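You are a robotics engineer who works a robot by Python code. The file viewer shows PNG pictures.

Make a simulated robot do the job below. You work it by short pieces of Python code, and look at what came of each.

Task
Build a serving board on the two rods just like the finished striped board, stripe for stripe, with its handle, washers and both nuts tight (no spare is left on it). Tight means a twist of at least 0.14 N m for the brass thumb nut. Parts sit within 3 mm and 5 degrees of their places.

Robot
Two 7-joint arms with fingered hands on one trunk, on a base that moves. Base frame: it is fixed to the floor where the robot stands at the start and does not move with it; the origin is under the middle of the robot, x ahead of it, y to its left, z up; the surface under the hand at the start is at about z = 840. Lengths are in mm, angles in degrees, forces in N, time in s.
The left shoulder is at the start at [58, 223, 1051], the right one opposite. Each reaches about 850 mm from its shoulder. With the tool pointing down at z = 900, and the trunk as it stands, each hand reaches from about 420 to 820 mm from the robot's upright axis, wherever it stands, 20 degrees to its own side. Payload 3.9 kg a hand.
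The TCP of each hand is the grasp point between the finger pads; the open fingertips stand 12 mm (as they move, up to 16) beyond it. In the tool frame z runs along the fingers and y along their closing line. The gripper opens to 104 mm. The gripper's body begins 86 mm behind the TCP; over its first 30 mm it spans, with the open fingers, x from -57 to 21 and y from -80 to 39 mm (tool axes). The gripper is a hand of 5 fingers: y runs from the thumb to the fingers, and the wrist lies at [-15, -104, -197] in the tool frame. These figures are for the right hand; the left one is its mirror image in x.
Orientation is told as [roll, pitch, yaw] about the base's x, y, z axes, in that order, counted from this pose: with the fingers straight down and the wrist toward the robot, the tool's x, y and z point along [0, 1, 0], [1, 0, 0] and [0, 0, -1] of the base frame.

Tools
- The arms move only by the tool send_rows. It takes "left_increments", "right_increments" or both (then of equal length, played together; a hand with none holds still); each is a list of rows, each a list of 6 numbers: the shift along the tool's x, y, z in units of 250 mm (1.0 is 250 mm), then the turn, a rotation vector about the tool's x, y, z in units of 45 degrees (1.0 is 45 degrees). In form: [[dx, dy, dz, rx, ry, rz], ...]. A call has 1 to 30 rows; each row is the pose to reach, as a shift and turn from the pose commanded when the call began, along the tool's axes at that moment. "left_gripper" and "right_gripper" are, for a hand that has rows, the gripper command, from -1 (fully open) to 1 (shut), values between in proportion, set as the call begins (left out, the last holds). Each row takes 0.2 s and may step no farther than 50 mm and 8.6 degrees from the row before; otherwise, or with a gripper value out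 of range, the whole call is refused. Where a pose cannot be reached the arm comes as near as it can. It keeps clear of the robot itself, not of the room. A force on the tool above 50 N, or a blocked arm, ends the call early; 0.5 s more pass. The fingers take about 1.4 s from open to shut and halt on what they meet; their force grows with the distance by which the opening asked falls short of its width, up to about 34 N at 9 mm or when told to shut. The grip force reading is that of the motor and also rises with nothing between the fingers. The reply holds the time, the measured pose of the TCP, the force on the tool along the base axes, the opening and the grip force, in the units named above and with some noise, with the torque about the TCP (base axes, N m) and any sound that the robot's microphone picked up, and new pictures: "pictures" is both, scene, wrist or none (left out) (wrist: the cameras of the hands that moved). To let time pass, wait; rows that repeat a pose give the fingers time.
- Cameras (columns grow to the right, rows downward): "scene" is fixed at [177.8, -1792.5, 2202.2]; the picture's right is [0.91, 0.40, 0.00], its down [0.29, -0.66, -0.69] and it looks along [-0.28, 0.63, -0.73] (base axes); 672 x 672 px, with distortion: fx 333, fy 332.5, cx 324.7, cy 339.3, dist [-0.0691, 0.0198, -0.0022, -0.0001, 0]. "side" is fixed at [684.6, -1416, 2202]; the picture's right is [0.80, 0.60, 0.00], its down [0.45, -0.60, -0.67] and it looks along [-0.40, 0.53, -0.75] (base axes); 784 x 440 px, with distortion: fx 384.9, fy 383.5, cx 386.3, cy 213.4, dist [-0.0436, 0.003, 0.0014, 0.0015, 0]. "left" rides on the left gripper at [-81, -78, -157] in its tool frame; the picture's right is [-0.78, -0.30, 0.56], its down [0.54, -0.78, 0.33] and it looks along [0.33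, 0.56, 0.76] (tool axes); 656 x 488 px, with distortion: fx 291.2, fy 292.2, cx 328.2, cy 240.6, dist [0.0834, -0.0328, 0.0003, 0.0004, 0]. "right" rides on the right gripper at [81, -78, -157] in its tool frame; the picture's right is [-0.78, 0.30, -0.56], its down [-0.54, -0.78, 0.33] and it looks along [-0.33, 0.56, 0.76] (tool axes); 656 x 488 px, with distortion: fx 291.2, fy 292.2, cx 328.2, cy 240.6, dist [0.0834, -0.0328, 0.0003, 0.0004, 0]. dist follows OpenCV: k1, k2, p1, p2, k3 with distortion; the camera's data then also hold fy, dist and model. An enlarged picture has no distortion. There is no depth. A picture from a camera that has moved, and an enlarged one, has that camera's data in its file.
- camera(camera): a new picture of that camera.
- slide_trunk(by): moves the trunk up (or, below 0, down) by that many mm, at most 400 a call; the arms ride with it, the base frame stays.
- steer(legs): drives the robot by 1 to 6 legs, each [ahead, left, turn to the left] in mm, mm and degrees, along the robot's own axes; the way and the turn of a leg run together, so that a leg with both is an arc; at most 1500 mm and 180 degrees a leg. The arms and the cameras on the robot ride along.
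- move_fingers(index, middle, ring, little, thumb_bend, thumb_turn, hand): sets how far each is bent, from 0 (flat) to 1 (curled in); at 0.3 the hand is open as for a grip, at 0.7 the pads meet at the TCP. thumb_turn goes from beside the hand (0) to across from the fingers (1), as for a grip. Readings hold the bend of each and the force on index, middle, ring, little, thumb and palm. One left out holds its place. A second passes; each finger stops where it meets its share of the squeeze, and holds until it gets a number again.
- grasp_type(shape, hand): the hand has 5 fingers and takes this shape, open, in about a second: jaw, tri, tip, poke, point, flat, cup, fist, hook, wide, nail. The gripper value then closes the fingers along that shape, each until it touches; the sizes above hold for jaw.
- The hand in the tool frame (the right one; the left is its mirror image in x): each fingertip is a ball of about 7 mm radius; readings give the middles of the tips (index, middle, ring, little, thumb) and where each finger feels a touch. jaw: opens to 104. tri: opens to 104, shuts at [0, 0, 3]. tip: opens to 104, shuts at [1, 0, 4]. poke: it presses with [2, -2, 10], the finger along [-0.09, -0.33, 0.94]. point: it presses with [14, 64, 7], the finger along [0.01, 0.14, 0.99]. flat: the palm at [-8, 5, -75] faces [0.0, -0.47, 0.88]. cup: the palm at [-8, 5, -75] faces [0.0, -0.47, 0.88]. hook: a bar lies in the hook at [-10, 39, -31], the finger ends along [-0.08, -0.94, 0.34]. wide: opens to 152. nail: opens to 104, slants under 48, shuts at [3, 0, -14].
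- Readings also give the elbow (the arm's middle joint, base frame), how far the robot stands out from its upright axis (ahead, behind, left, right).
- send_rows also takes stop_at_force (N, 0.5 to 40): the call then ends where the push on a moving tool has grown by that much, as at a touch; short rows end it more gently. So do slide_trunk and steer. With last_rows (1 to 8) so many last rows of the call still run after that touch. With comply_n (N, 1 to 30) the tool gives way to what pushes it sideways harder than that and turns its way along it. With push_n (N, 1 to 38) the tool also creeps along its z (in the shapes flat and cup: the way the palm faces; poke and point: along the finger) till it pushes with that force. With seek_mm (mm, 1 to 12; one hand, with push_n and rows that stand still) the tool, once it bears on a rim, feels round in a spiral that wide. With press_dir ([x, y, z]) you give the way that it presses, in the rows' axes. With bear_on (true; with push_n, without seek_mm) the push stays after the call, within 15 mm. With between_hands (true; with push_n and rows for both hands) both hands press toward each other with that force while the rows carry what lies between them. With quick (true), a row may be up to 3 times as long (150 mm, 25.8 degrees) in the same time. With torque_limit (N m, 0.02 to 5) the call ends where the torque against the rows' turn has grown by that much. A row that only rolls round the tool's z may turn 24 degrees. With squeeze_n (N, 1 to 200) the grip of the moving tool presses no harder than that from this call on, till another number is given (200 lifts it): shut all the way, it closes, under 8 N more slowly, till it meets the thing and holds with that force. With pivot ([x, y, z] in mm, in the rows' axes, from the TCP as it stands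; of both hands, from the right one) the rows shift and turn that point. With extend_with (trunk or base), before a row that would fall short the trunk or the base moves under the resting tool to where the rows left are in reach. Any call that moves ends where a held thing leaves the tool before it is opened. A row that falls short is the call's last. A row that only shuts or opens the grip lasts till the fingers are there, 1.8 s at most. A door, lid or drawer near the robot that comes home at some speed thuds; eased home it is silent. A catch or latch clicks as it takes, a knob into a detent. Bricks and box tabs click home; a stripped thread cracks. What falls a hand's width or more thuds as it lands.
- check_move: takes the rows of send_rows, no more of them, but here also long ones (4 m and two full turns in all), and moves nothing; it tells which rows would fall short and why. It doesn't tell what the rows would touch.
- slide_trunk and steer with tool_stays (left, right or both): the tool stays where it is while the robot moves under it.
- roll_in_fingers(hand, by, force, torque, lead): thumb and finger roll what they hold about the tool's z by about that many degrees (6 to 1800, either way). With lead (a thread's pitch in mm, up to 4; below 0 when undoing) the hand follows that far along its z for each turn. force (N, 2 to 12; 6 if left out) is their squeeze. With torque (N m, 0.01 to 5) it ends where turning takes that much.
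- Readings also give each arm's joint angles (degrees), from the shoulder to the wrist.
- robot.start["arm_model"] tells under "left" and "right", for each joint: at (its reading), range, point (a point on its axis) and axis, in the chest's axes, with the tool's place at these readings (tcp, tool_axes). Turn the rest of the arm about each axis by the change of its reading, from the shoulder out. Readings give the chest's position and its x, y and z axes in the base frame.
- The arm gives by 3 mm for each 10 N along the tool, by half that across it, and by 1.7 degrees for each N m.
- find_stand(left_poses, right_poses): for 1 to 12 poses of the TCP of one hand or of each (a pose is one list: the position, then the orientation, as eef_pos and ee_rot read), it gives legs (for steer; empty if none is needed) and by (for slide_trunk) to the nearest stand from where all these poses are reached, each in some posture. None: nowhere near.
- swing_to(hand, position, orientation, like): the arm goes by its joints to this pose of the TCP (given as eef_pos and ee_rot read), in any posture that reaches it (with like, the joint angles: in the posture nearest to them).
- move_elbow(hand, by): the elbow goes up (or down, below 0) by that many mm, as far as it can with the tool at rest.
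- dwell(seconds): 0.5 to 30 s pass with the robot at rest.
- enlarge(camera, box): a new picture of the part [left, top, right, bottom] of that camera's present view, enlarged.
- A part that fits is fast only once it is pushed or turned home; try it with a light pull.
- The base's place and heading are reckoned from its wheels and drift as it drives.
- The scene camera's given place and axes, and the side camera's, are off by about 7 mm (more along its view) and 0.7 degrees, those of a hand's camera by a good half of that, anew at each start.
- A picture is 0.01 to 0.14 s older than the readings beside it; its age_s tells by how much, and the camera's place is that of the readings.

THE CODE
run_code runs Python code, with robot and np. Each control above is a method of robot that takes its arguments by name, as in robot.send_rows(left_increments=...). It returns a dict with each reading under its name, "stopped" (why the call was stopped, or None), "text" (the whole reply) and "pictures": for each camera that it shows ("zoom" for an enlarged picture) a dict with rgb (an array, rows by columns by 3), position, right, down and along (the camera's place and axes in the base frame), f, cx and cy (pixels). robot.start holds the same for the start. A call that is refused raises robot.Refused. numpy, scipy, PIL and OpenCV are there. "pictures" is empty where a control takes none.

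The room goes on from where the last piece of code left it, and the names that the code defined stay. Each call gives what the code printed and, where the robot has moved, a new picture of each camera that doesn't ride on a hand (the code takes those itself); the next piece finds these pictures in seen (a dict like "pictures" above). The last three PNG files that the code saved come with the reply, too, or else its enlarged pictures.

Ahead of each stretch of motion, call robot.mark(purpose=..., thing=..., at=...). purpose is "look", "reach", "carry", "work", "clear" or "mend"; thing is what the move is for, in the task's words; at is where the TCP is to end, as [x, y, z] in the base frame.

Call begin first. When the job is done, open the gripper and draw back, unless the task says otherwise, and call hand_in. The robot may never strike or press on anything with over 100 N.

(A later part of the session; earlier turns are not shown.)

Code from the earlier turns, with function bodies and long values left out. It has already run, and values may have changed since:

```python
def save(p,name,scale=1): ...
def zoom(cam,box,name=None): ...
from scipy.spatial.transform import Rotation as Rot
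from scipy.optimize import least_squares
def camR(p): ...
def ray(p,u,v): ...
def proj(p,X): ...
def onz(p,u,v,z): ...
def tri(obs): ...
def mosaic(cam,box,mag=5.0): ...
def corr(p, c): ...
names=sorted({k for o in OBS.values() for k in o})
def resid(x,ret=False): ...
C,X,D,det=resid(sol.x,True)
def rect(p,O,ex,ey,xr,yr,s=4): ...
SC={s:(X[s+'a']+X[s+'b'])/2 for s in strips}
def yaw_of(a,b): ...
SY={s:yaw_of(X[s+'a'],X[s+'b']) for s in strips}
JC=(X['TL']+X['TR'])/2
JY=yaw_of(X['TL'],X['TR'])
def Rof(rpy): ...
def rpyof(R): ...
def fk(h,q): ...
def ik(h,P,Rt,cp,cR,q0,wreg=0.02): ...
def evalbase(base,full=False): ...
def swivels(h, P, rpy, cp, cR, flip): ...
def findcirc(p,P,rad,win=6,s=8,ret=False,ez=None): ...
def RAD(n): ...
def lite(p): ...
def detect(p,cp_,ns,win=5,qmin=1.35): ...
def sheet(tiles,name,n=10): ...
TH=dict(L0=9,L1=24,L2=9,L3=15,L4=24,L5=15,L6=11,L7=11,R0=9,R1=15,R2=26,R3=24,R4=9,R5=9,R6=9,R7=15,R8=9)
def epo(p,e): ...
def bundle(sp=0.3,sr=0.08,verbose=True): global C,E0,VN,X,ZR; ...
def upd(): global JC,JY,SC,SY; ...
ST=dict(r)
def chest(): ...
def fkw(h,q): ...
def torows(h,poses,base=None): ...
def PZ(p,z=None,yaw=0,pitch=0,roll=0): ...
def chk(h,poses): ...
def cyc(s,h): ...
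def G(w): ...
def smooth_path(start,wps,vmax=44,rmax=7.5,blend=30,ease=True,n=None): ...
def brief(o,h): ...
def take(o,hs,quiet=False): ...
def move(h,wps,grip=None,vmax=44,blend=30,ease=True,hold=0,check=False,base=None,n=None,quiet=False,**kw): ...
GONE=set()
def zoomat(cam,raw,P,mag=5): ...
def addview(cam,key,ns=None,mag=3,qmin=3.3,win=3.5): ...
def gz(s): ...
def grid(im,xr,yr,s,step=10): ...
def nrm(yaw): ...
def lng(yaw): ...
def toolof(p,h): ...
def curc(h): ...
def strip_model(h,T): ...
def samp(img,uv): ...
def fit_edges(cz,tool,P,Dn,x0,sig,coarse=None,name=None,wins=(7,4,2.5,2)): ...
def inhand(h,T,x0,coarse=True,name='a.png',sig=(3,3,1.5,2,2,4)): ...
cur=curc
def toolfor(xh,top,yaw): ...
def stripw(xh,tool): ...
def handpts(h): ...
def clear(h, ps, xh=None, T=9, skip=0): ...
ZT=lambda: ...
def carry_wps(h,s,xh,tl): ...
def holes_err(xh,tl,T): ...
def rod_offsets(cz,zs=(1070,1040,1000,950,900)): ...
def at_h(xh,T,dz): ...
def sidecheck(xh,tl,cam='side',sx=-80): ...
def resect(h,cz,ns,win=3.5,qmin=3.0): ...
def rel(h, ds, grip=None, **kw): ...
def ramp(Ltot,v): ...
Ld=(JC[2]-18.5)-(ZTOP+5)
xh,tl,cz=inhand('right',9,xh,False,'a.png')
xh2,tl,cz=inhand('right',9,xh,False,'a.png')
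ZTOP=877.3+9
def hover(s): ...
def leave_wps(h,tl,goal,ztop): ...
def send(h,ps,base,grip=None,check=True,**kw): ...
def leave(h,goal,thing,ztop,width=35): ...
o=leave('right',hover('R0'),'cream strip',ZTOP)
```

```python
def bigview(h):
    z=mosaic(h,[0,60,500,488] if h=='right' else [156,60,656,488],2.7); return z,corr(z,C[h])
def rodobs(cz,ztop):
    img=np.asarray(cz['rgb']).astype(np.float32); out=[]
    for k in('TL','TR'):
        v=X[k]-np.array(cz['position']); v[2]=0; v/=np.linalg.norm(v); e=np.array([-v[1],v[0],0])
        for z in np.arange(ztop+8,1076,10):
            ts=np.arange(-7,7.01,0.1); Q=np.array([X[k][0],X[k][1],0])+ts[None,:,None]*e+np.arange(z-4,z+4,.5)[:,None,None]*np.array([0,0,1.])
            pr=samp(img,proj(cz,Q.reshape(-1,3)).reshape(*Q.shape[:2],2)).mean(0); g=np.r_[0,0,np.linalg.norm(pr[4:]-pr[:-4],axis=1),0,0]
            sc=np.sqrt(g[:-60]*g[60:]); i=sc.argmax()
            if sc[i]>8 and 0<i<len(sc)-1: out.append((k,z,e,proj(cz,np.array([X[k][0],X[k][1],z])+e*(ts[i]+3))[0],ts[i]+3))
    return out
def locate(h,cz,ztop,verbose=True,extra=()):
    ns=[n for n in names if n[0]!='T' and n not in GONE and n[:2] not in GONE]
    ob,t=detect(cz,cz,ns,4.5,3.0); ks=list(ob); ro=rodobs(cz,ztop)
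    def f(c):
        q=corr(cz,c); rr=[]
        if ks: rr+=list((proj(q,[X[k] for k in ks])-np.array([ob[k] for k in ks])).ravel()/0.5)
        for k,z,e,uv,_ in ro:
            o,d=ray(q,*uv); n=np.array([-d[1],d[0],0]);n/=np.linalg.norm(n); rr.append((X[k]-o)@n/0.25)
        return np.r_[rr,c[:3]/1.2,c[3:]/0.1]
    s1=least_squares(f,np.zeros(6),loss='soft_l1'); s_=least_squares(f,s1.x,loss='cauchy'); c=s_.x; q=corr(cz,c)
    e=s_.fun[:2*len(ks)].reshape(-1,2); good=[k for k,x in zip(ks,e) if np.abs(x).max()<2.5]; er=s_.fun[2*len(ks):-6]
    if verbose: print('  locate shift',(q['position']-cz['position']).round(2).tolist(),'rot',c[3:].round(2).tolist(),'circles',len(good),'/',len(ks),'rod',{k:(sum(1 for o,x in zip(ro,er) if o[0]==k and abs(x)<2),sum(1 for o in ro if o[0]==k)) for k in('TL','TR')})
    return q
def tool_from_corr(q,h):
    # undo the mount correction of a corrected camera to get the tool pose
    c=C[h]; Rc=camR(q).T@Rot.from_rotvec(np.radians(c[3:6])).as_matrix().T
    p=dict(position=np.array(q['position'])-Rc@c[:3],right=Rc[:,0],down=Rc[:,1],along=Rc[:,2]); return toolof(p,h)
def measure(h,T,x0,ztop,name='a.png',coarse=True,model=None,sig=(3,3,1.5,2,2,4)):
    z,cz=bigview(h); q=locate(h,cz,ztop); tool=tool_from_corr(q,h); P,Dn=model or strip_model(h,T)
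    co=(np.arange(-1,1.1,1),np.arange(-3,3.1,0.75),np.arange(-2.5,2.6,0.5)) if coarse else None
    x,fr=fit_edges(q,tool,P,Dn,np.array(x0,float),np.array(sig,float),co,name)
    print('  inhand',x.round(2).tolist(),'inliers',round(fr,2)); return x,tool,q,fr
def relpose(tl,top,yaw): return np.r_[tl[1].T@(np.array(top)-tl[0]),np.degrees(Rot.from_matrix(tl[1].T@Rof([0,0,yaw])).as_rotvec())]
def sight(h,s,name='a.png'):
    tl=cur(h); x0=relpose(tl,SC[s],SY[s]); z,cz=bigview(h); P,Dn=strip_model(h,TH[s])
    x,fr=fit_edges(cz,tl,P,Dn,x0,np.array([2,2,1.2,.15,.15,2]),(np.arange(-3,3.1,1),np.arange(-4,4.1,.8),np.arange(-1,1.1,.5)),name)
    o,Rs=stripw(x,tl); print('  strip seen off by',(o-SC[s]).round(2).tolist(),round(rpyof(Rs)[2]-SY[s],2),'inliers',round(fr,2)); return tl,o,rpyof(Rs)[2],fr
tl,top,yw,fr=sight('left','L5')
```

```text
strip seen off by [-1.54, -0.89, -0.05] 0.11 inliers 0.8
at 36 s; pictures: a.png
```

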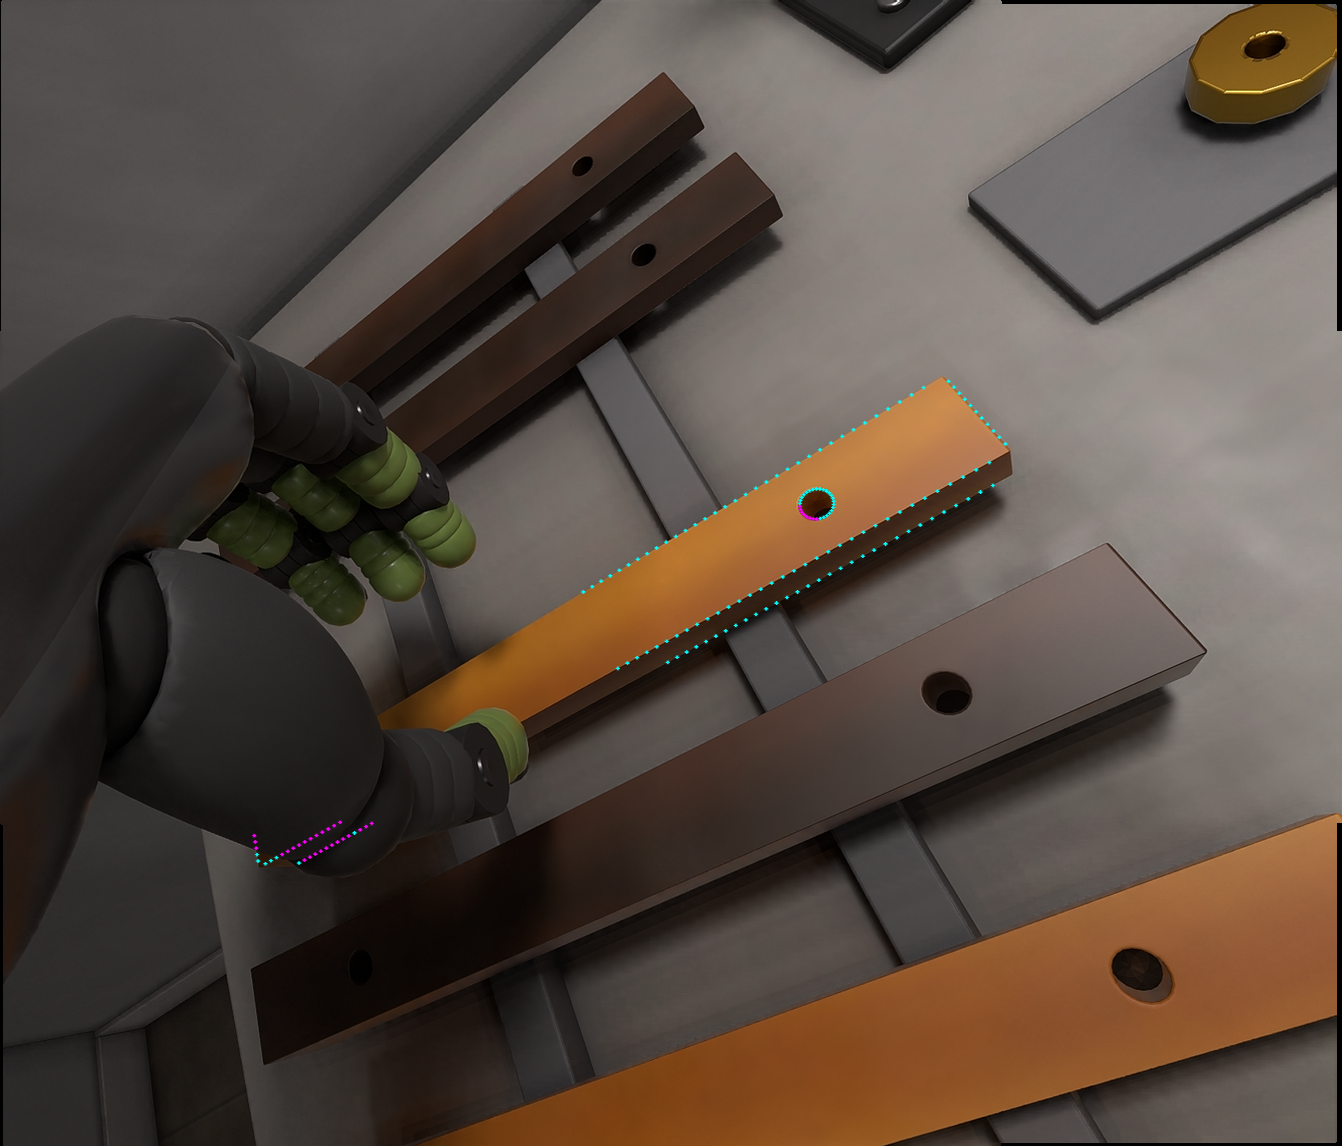

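```python
DZ={9:1.3,11:2.0,15:3.0,24:6,26:6}
NAME={'L0':'red','L1':'thick dark','L2':'cream','L3':'orange','L4':'thick dark','L5':'orange','L6':'thin dark','L7':'thin dark','R0':'cream','R1':'orange','R2':'dotted top','R3':'thick dark','R4':'cream','R5':'red','R6':'red','R7':'orange','R8':'cream'}
def pick(h,s,tl,top,yw,shift=0.5,width=None,soft=True):
    g=top+nrm(yw)*shift; zg=top[2]-DZ[TH[s]]
    robot.mark(purpose='reach',thing=NAME[s]+' strip',at=[round(g[0],1),round(g[1],1),round(zg,1)])
    w=[PZ(g,zg+(20 if s!='R0' else 9),yw,pitch=0 if s!='R0' else 1.5),PZ(g,zg,yw)]
    ps=smooth_path(tl,w,vmax=14,blend=3)
    o=send(h,ps,tl,grip=G(width) if width else None,**(dict(stop_at_force=5) if soft else {}))
    if o['stopped']: raise Exception('touched on the way down')
    o=take(robot.send_rows(**{h+'_increments':[[0]*6],h+'_gripper':1},squeeze_n=15),[h]); print('  tips',ST[h+'_fingertips'])
    sg=1 if h=='right' else -1
    x0=np.array([0,-1,-DZ[TH[s]],0,0,2.5*sg]); xh,tl,cz=inhand(h,TH[s],x0,name='b.png'); return xh,tl
def carry(h,s,xh,tl,w=None):
    w=w or carry_wps(h,s,xh,tl); ps=smooth_path(tl,w,blend=45); c=clear(h,[tl]+ps,xh,TH[s]); print('rows',len(ps),'clear',c); assert c[0]>8 and c[1]>8 and c[2]>15
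    robot.mark(purpose='carry',thing=NAME[s]+' strip',at=w[-1][0].round(1).tolist())
    o=send(h,ps+[ps[-1]],tl); GONE.add(s)
    xh,tl,q,fr=measure(h,TH[s],xh,ZTOP); e,rp_=holes_err(xh,tl,TH[s]); print('  holes',e.round(2).tolist(),rp_.round(2).tolist()); return xh,tl,e,fr
s='L5';h='left'
xh,tl=pick(h,s,tl,top,yw,shift=1.5,width=30)
xh,tl,e,fr=carry(h,s,xh,tl)
print(sidecheck(xh,tl,'side',-80),sidecheck(xh,tl,'scene',-80))
```

```text
l t=38.0 pos=[742.1, 128.1, 867.1] rot=[0.1, 0.0, -9.6] F=[0.5, -0.1, -0.1] T=[0.0, 0.0, -0.02] w=29.0 ff=[0.0, 0.0, 0.1, 0.0, 0.0, 0.0] el=[397.6, 303.9, 1164.6] q=[59, 63, -81, 92, 51, -40, 39] stop=None
l t=39.0 pos=[741.8, 127.7, 867.3] rot=[0.1, 0.0, -9.8] F=[0.1, -0.1, 0.8] T=[-0.01, -0.01, 0.01] w=20.3 ff=[7.7, 3.6, 1.9, 0.0, 13.3, 0.0] el=[396.6, 303.8, 1164.2] q=[59, 63, -81, 92, 51, -40, 39] stop=None
  tips [[-6.3, 16.6, 4.3], [10.0, 15.7, 3.7], [26.8, 13.8, 0.5], [41.8, 12.8, -11.8], [-1.4, -17.1, 2.4]]
inhand left [-0.5 -1.  -3.9  1.2 -0.2 -6.2] inliers 0.96
rows 14 clear [28.0, 9.0, 161.0]
l t=43.1 pos=[602.4, -195.8, 1131.8] rot=[0.1, -1.3, -10.9] F=[0.7, -0.1, -0.1] T=[0.0, -0.04, 0.02] w=17.6 ff=[7.0, 4.2, 3.0, 0.1, 14.2, 0.1] el=[545.0, 135.5, 1262.4] q=[91, 26, -76, 122, 60, -101, 84] stop=None
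  locate shift [-0.26, -0.76, -1.81] rot [0.01, -0.11, -0.0] circles 15 / 15 rod {'TL': (18, 18), 'TR': (19, 19)}
  inhand [0.46, -1.7, -3.51, -0.25, 0.15, -2.79] inliers 0.92
  holes [[4.24, -2.11, 11.42], [-4.67, -2.01, 10.34]] [0.38, -1.68, -8.08]
(array([-0.3,  1.2,  0. ]), 3.2) (array([0.5, 1.9, 0. ]), 2.7)
at 43 s; pictures: scene, side, b.png, a.png
```

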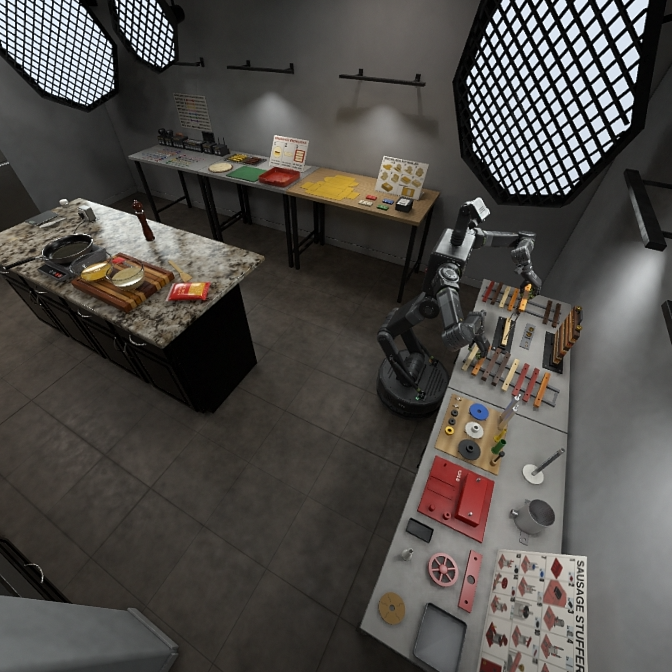

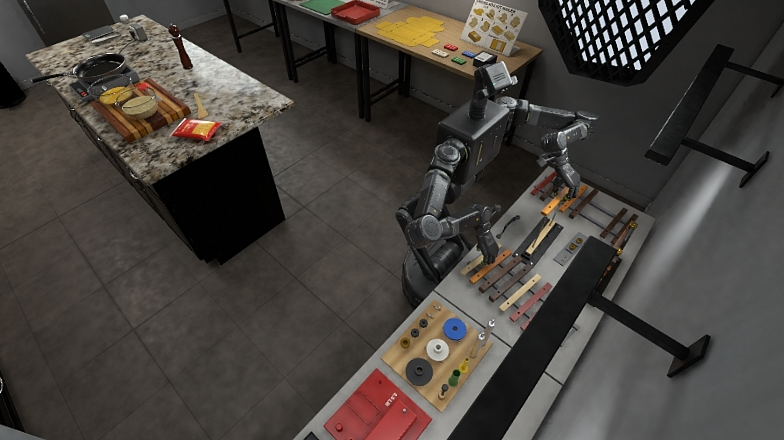

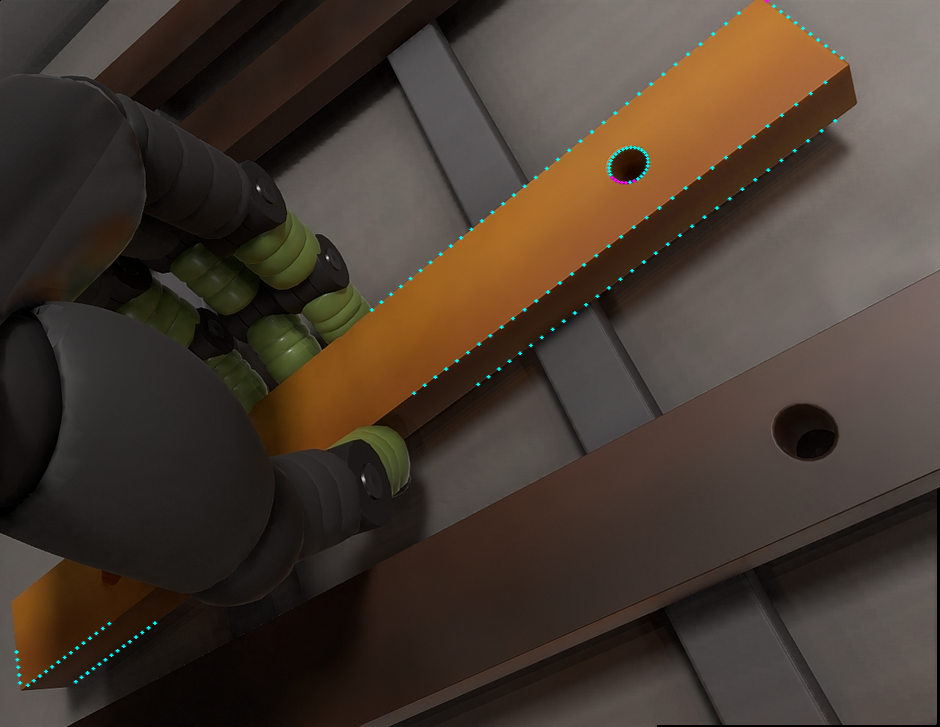

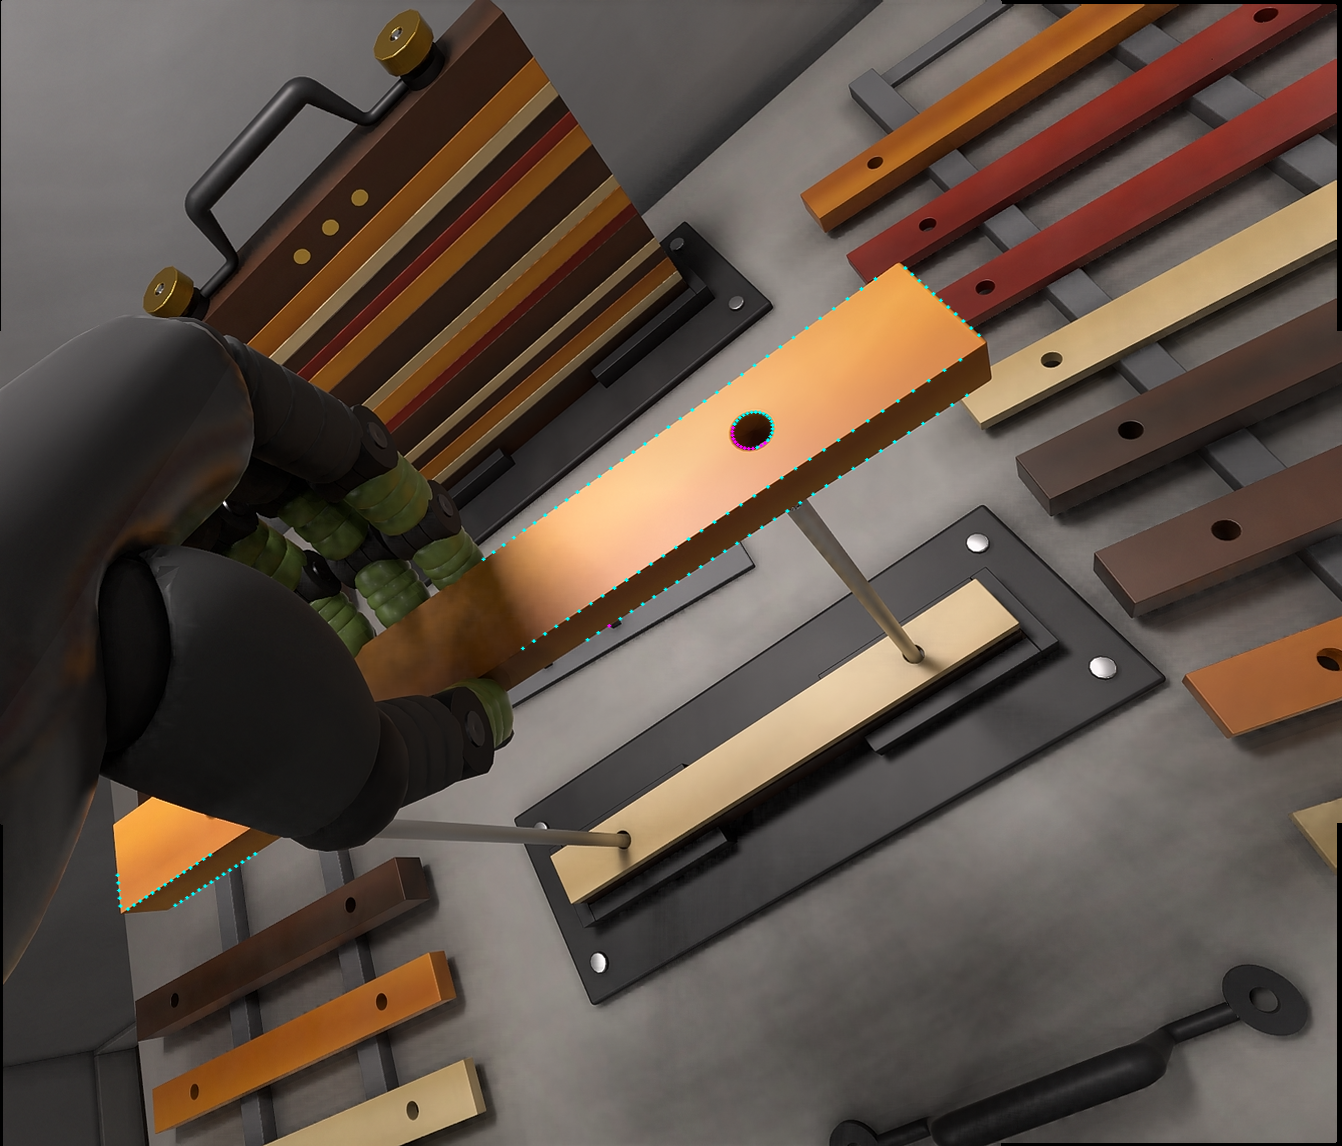

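```python
def align(h,s,xh,tl,dz=4.0):
    T=TH[s]; robot.mark(purpose='carry',thing=NAME[s]+' strip',at=[round(JC[0],1),round(JC[1],1),round(ZTOP+T-3,1)])
    send(h,[at_h(xh,T,dz)]*2,tl,check=False)
    xh,tl,q,fr=measure(h,T,xh,ZTOP); e,rp_=holes_err(xh,tl,T); print('  holes',e.round(2).tolist(),rp_.round(2).tolist()); return xh,tl,e,fr
def thread(h,s,xh,tl,e):
    T=TH[s]; d0=e[:,2].mean(); zs=[min(d0,max(d0-1.5,2.5))]+list(np.arange(-1.0,-14,-4.0))
    o=send(h,[at_h(xh,T,z) for z in zs],tl,check=False,stop_at_force=3)
    x2,tl,q,fr=measure(h,T,xh,ZTOP); e,rp_=holes_err(x2,tl,T); print('  holes',e.round(2).tolist(),rp_.round(2).tolist())
    assert not o['stopped'] and e[:,2].max()<-8 and abs(rp_[0])<2.2 and np.abs(e[:,:2]).max()<1.8, 'not threaded'
    return x2,tl,e
def slide(h,s,xh,tl,e):
    global ZTOP
    T=TH[s]; z0=e[:,2].mean(); Ld=JC[2]+z0-(ZTOP+4)
    if Ld>3: 
        o=send(h,[at_h(xh,T,z0-z) for z in ramp(Ld,30)],tl,check=True)
        assert not o['stopped'] and abs(o[h+'_wrist_force'][2])<5
    o=rel(h,[[0,0,-z] for z in (2,4,6,8)],stop_at_force=3)
    x2,tl,cz=inhand(h,T,xh,False,'b.png'); e,rp_=holes_err(x2,tl,T); gap=e[:,2]+JC[2]-ZTOP; print('  gap',gap.round(1))
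    assert np.abs(gap).max()<3.5
    ZTOP+=T
xh,tl,e,fr=align(h,s,xh,tl); print(sidecheck(xh,tl,'side',-80))
assert np.abs(e[:,:2]).max()<2.0 and fr>0.7
xh,tl,e=thread(h,s,xh,tl,e)
slide(h,s,xh,tl,e)
```

```text
l t=43.8 pos=[603.8, -192.6, 1125.4] rot=[-0.2, 0.3, -7.9] F=[0.1, -0.2, -0.3] T=[0.03, 0.01, -0.04] w=17.6 ff=[6.9, 4.1, 2.9, 0.0, 14.1, 0.1] el=[544.3, 133.4, 1259.1] q=[91, 25, -76, 121, 60, -102, 86] stop=None
  locate shift [-0.29, -0.9, -0.58] rot [0.1, -0.17, -0.04] circles 16 / 17 rod {'TL': (16, 17), 'TR': (19, 19)}
  inhand [0.47, -1.71, -3.5, -0.17, 0.12, -2.77] inliers 0.92
  holes [[0.56, 0.96, 4.61], [-0.07, 0.8, 4.51]] [0.02, -0.01, -5.09]
(array([0.1, 1.3, 0. ]), 3.2)
l t=45.2 pos=[604.3, -192.7, 1108.5] rot=[-0.1, 0.3, -7.4] F=[0.8, -0.3, -1.0] T=[0.01, 0.01, 0.0] w=18.0 ff=[6.9, 4.3, 2.9, 0.0, 14.2, 0.0] el=[543.6, 130.9, 1245.0] q=[89, 25, -77, 122, 58, -101, 87] stop=None
  locate shift [-1.1, -0.91, -0.44] rot [-0.01, -0.16, -0.01] circles 15 / 15 rod {'TL': (13, 15), 'TR': (18, 18)}
  inhand [0.13, -1.7, -3.69, -0.04, 0.79, -2.65] inliers 0.91
  holes [[0.27, 1.0, -11.84], [0.71, 0.86, -14.05]] [0.78, 0.08, -4.71]
l t=47.3 pos=[604.8, -191.3, 899.9] rot=[-0.9, 0.4, -7.9] F=[0.0, 0.2, 0.1] T=[-0.01, 0.03, 0.0] w=17.9 ff=[7.2, 4.4, 2.2, 0.1, 13.6, 0.0] el=[519.5, 140.3, 1136.6] q=[68, 27, -96, 116, 28, -84, 93] stop=None
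l t=48.8 pos=[603.8, -192.7, 896.6] rot=[-0.7, 0.3, -7.8] F=[-0.5, 0.0, 0.9] T=[-0.03, -0.02, -0.02] w=17.9 ff=[6.8, 4.5, 2.4, 0.1, 13.8, 0.0] el=[518.0, 141.8, 1132.9] q=[68, 27, -96, 116, 28, -84, 93] stop=stopped in row 4 (left hand): the force on the tool changed by as much as was asked; the commanded pose now lies on the row's line, as far along as the tool got
inhand left [-0.3 -1.3 -3.7  0.2  1.1 -3.5] inliers 0.89
  gap [ 0.  -0.9]
at 49 s; pictures: scene, side, a.png, b.png
```

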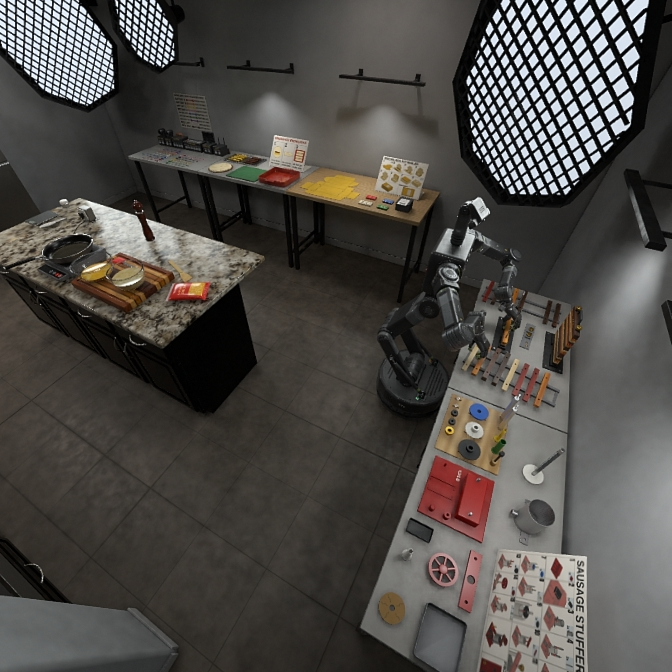

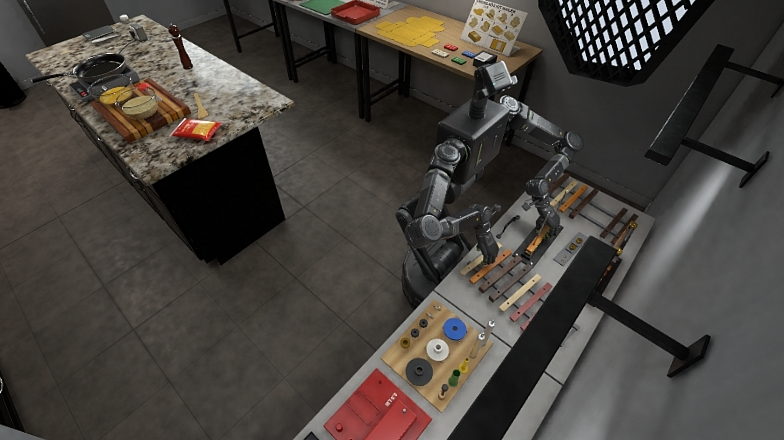

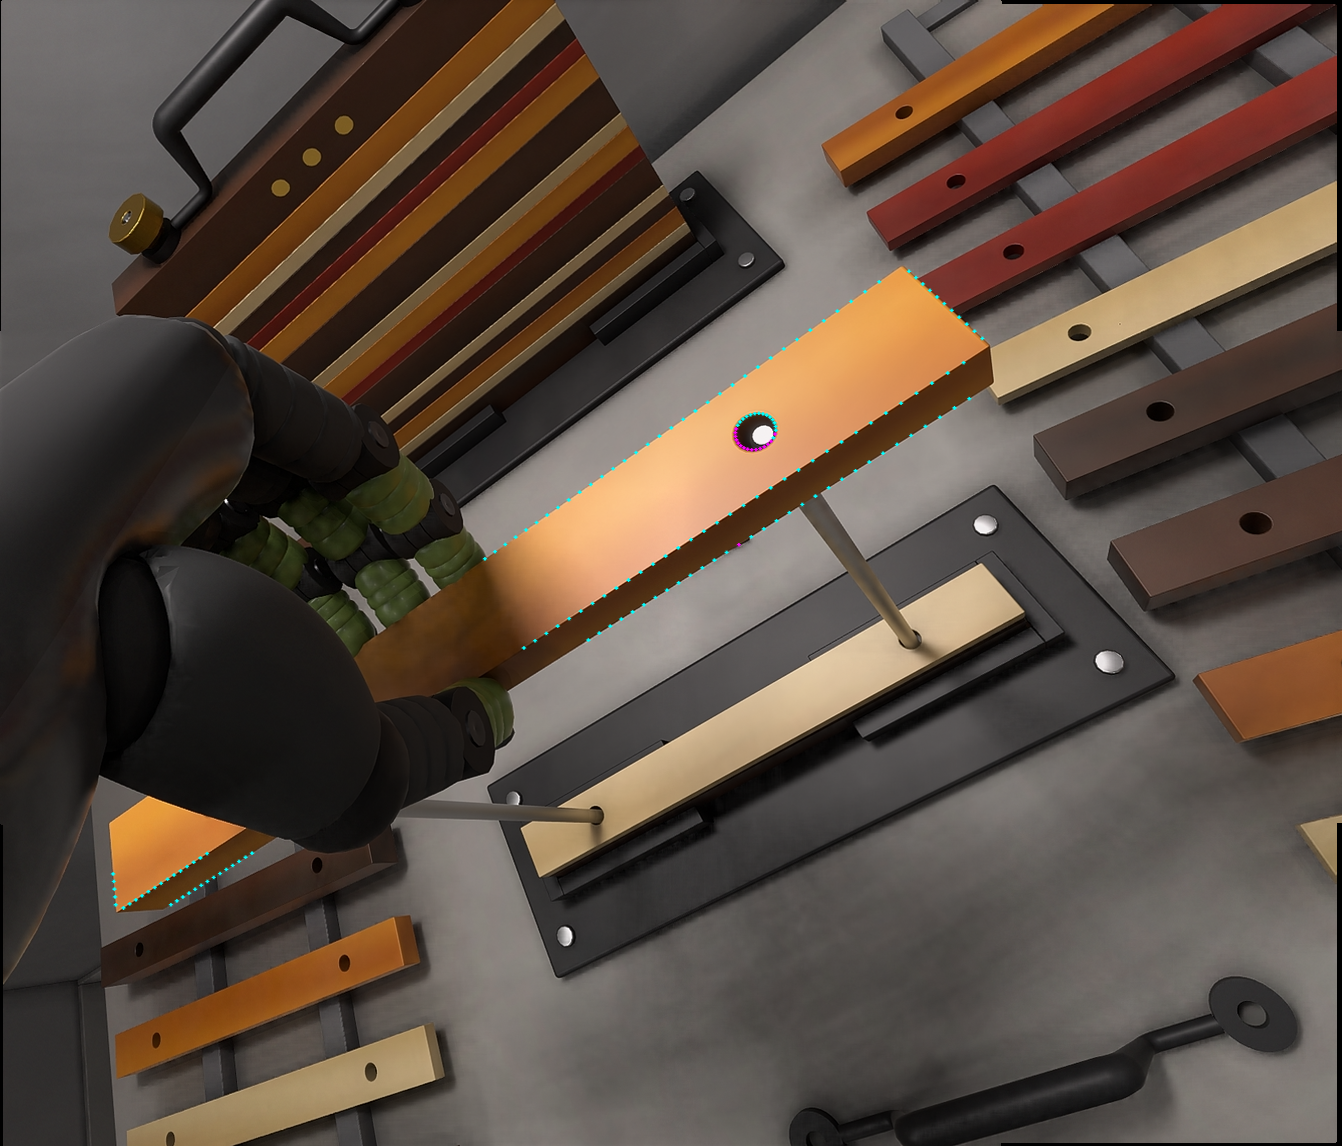

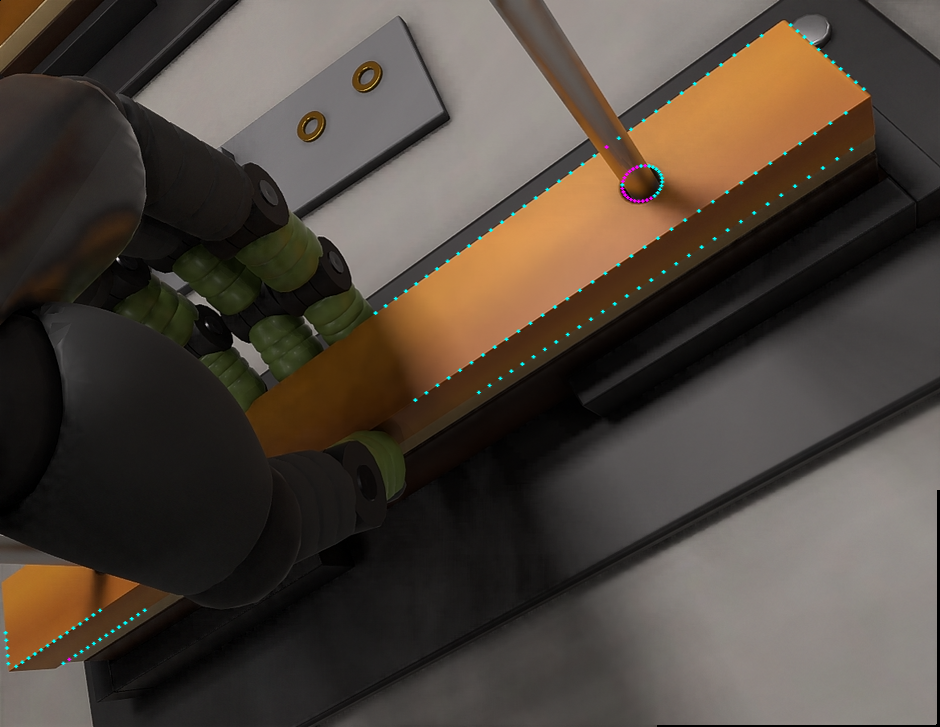

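```python
def settled(h,xh):
    sg=1 if h=='right' else -1; return np.array([xh[0],-0.7 if h=='right' else -1.7,xh[2],0.3 if h=='right' else -0.2,-0.7 if h=='right' else 0.1,2.3 if h=='right' else -2.8])
def fetch(h,s,shift=0.5,width=None,w=None):
    tl,top,yw,fr=sight(h,s); assert fr>0.6 and np.linalg.norm(top-SC[s])<5
    xh,tl=pick(h,s,tl,top,yw,shift,width,soft=False)
    assert 14<ST[h+'_gripper_width']<25
    xs=settled(h,xh)
    return carry(h,s,xs,tl,w(xs,tl) if w else None)
def place(h,s,xh,tl,e,fr):
    assert fr>0.65
    xh,tl,e,fr=align(h,s,xh,tl)
    assert np.abs(e[:,:2]).max()<2.0 and fr>0.65
    xh,tl,e=thread(h,s,xh,tl,e); slide(h,s,xh,tl,e)
o=leave('left',hover('L6'),'orange strip',ZTOP)
s='L6'; st=fetch('left',s)
```

```text
rows 16 clear [23.0, 1000000000.0, 150.0]
l t=54.2 pos=[840.3, 109.7, 893.9] rot=[-0.1, 0.2, -9.5] F=[-0.3, -1.0, -0.3] T=[0.0, 0.01, 0.04] w=35.1 ff=[0.1, 0.0, 0.1, 0.0, 0.0, 0.0] el=[474.5, 246.5, 1200.9] q=[80, 49, -102, 69, 73, -34, 28] stop=None
  strip seen off by [-1.48, -0.33, -0.58] -0.01 inliers 0.81
l t=55.8 pos=[843.7, 109.9, 865.2] rot=[0.2, -0.2, -9.6] F=[-0.3, 0.2, 0.2] T=[0.01, 0.02, -0.02] w=35.1 ff=[0.0, 0.0, 0.0, 0.0, 0.0, 0.1] el=[481.5, 238.4, 1185.0] q=[76, 46, -102, 65, 73, -31, 27] stop=None
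l t=57.0 pos=[844.9, 110.0, 865.6] rot=[0.2, -0.2, -9.6] F=[-0.1, -0.8, 0.3] T=[0.06, -0.05, -0.04] w=20.2 ff=[6.7, 1.3, 3.0, 0.0, 10.4, 0.0] el=[481.5, 238.4, 1185.0] q=[76, 46, -102, 65, 73, -31, 27] stop=None
  tips [[-6.3, 16.4, 4.2], [11.2, 16.1, 3.1], [28.5, 13.4, 0.8], [43.1, 12.8, -11.9], [-0.8, -18.0, 2.4]]
inhand left [-0.3 -2.  -0.5  1.4 -0.3 -4. ] inliers 0.98
rows 15 clear [25.0, 9.0, 89.0]
l t=61.4 pos=[604.2, -193.1, 1132.5] rot=[-0.3, 0.4, -7.7] F=[-0.7, -0.1, 0.0] T=[0.0, 0.02, -0.02] w=17.3 ff=[8.6, 3.2, 1.4, 0.0, 13.2, 0.1] el=[528.7, 139.2, 1343.1] q=[109, 27, -93, 121, 71, -87, 92] stop=None
  locate shift [-0.08, -1.53, -1.51] rot [0.01, -0.11, 0.01] circles 15 / 15 rod {'TL': (15, 16), 'TR': (17, 17)}
  inhand [-0.73, -0.74, 0.82, 3.45, -5.35, -1.15] inliers 0.87
  holes [[2.51, -2.68, 4.08], [-1.63, -2.0, 19.78]] [-5.66, 3.76, -6.74]
at 61 s; pictures: scene, side, b.png, a.png
```

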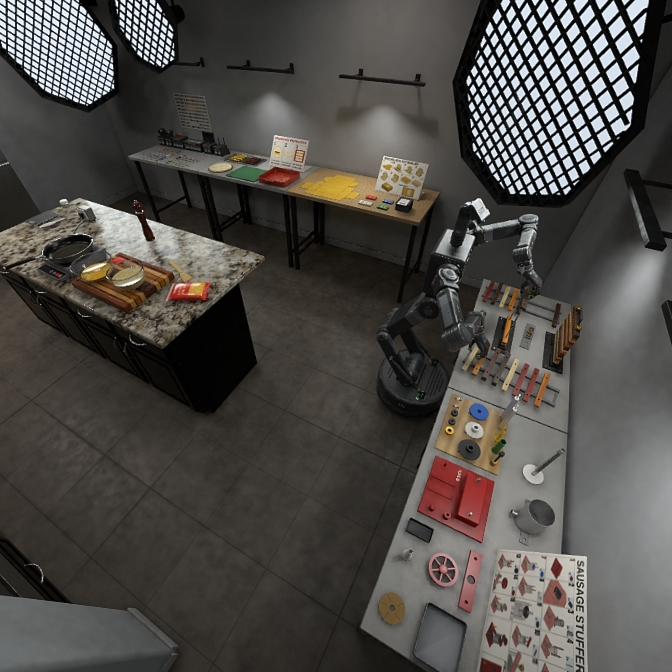

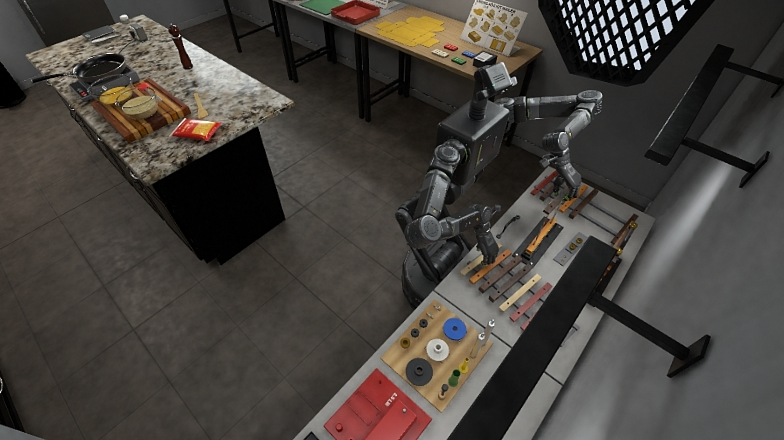

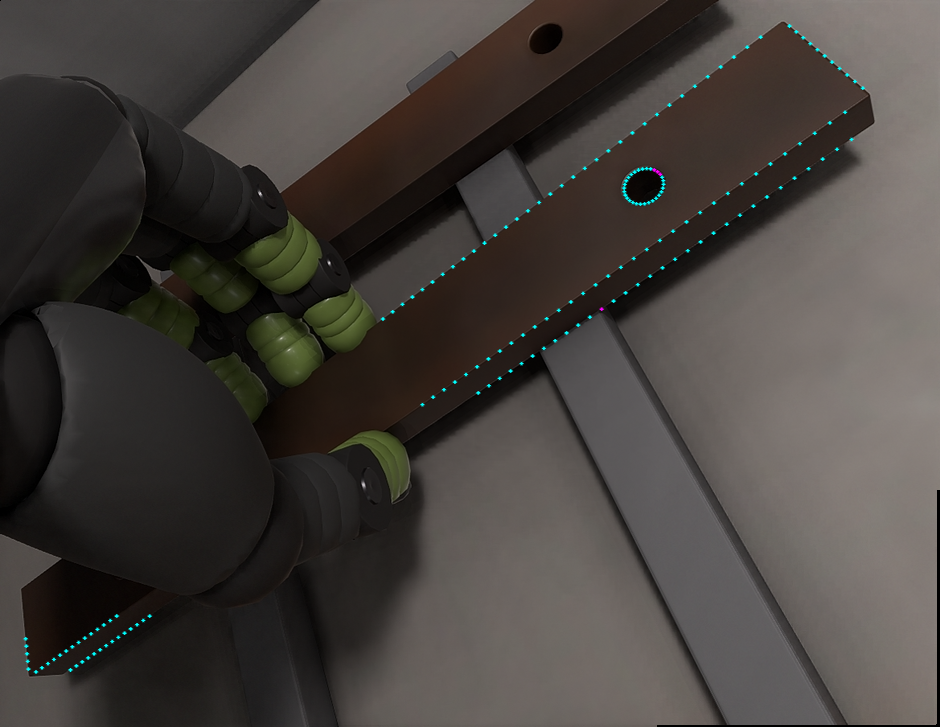

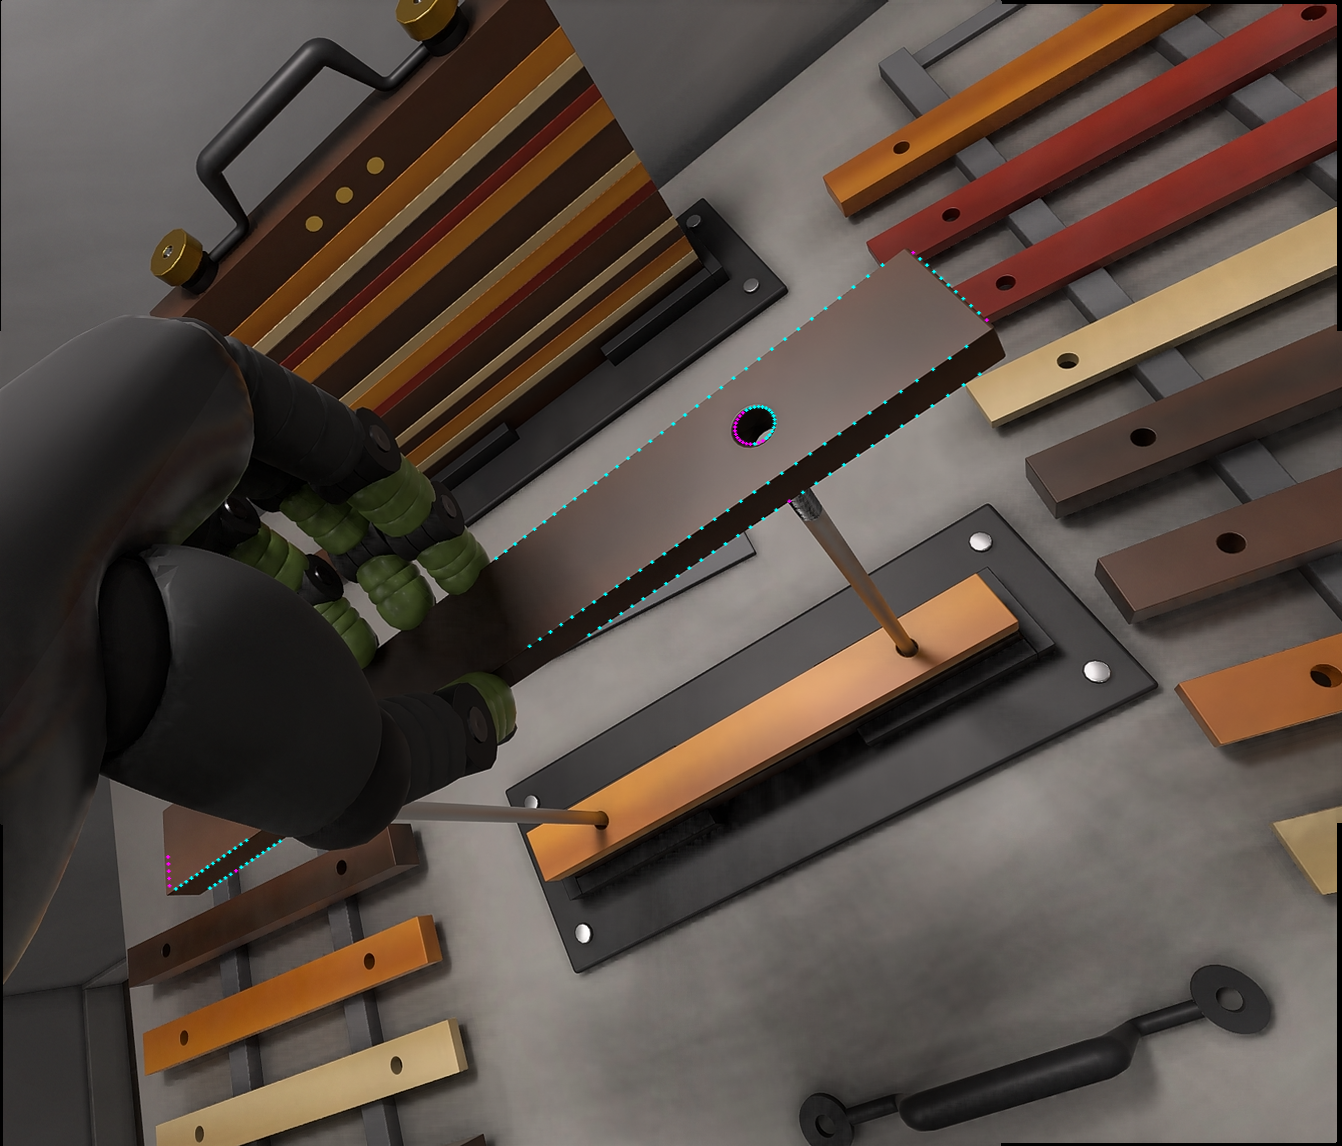

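```python
DZ={9:2.6,11:3.8,15:5.0,24:8,26:8}
xh,tl,e,fr=st; h='left'
z,cz=bigview(h); q=locate(h,cz,ZTOP); tl=tool_from_corr(q,h); P,Dn=strip_model(h,11)
for x0 in (xh,xh+[1,0,0,0,-1,0],xh+[1,0,1,0,-1.5,0]):
    x,fr=fit_edges(q,tl,P,Dn,np.array(x0),np.array([4,4,3,5,5,4]),None,'a.png',wins=(7,7,5,4,2.5,2)); print(x.round(2).tolist(),fr)
print(holes_err(x,tl,11),sidecheck(x,tl,'side',-80)); print(ST['left_fingertips'])
```

```text
locate shift [-0.08, -1.53, -1.51] rot [0.0, -0.11, 0.01] circles 15 / 15 rod {'TL': (15, 16), 'TR': (17, 17)}
[-0.75, -0.93, 0.38, 3.49, -4.99, -1.33] 0.9132947976878613
[-0.19, -0.96, 0.41, 3.56, -5.2, -1.22] 0.9075144508670521
[-0.17, -0.98, 0.38, 3.54, -5.21, -1.21] 0.930635838150289
(array([[ 2.2, -2.1,  4.7],
       [-1.8, -1.4, 20. ]]), array([-5.5,  3.9, -6.7])) (array([-0.3,  1.2,  0. ]), 2.7)
[[-6.6, 15.7, 4.8], [10.5, 15.6, 3.2], [28.1, 13.0, -0.3], [42.2, 12.5, -11.1], [-0.3, -16.6, 3.8]]
at 61 s; pictures: a.png
```

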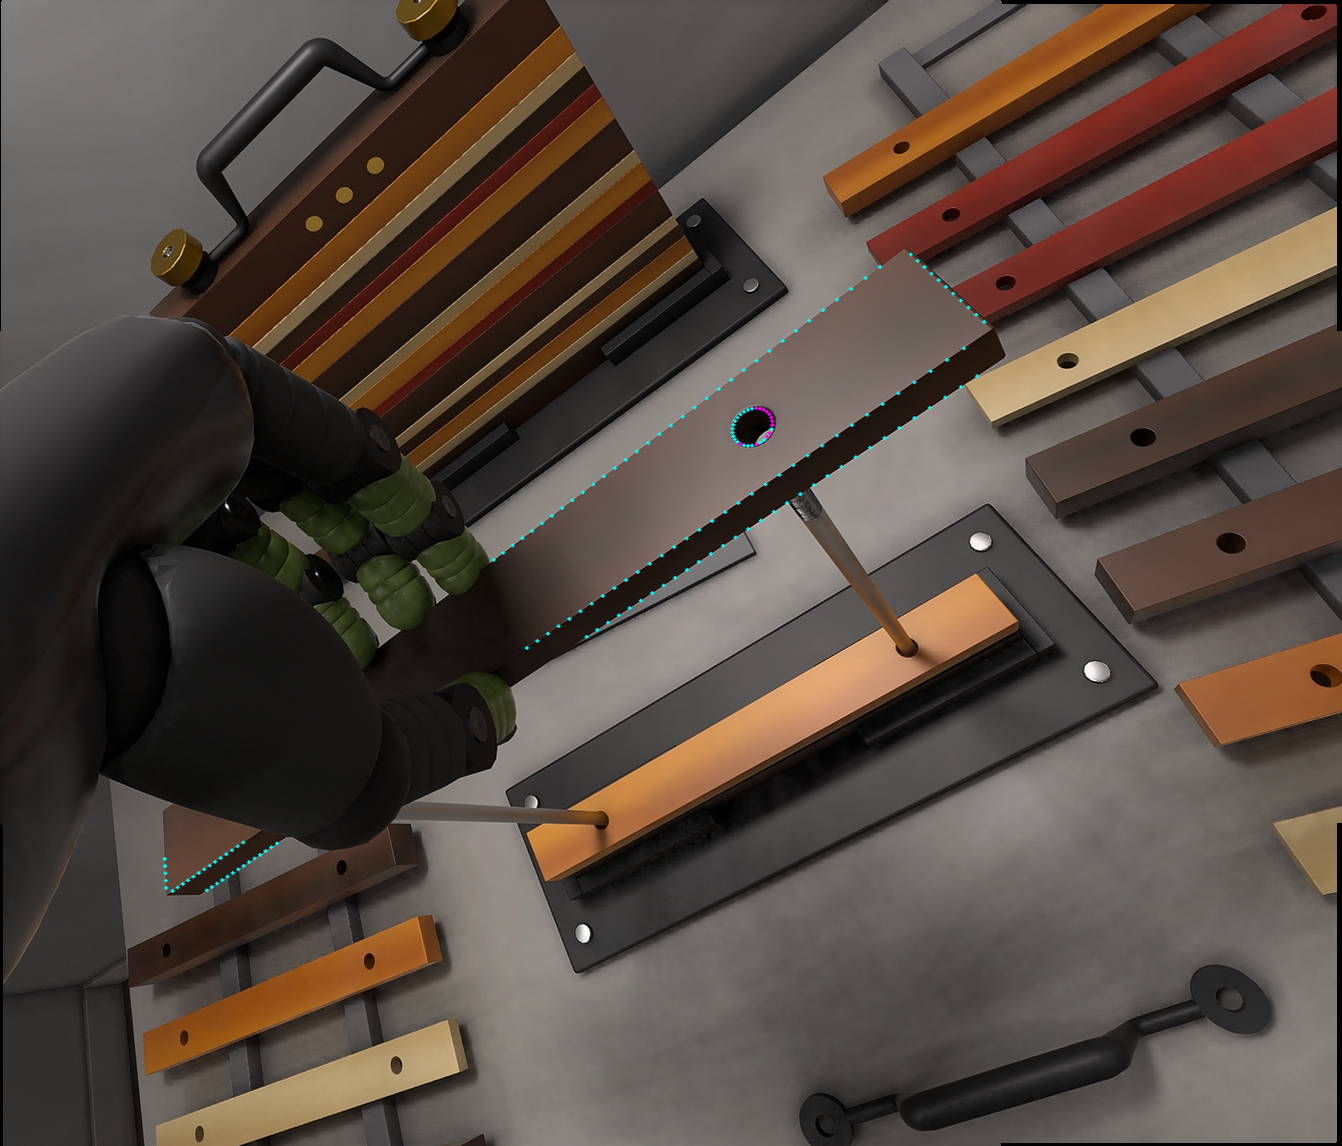

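```python
xh=x
print(clear(h,[at_h(xh,11,z) for z in (5,-60,-120,-205)]))
xh,tl,e,fr=align(h,s,xh,tl,5.0); print(sidecheck(xh,tl,'side',-80))
```

```text
[30.0, 1000000000.0, 209.0]
l t=62.1 pos=[603.2, -191.2, 1126.2] rot=[5.3, -3.4, -6.3] F=[0.5, -0.1, -0.1] T=[-0.02, 0.0, 0.04] w=17.3 ff=[8.7, 3.2, 1.5, 0.1, 13.1, 0.0] el=[531.5, 117.1, 1352.1] q=[110, 22, -96, 122, 68, -92, 96] stop=None
  locate shift [-0.35, -0.35, -0.29] rot [0.11, -0.21, -0.03] circles 16 / 16 rod {'TL': (15, 15), 'TR': (17, 17)}
  inhand [-0.73, -0.96, 0.37, 3.49, -5.01, -1.31] inliers 0.93
  holes [[-0.76, 0.46, 5.65], [-0.19, 0.3, 4.51]] [0.4, -0.14, -4.67]
(array([-0.6,  1.2,  0. ]), 3.1)
at 62 s; pictures: scene, side, a.png
```

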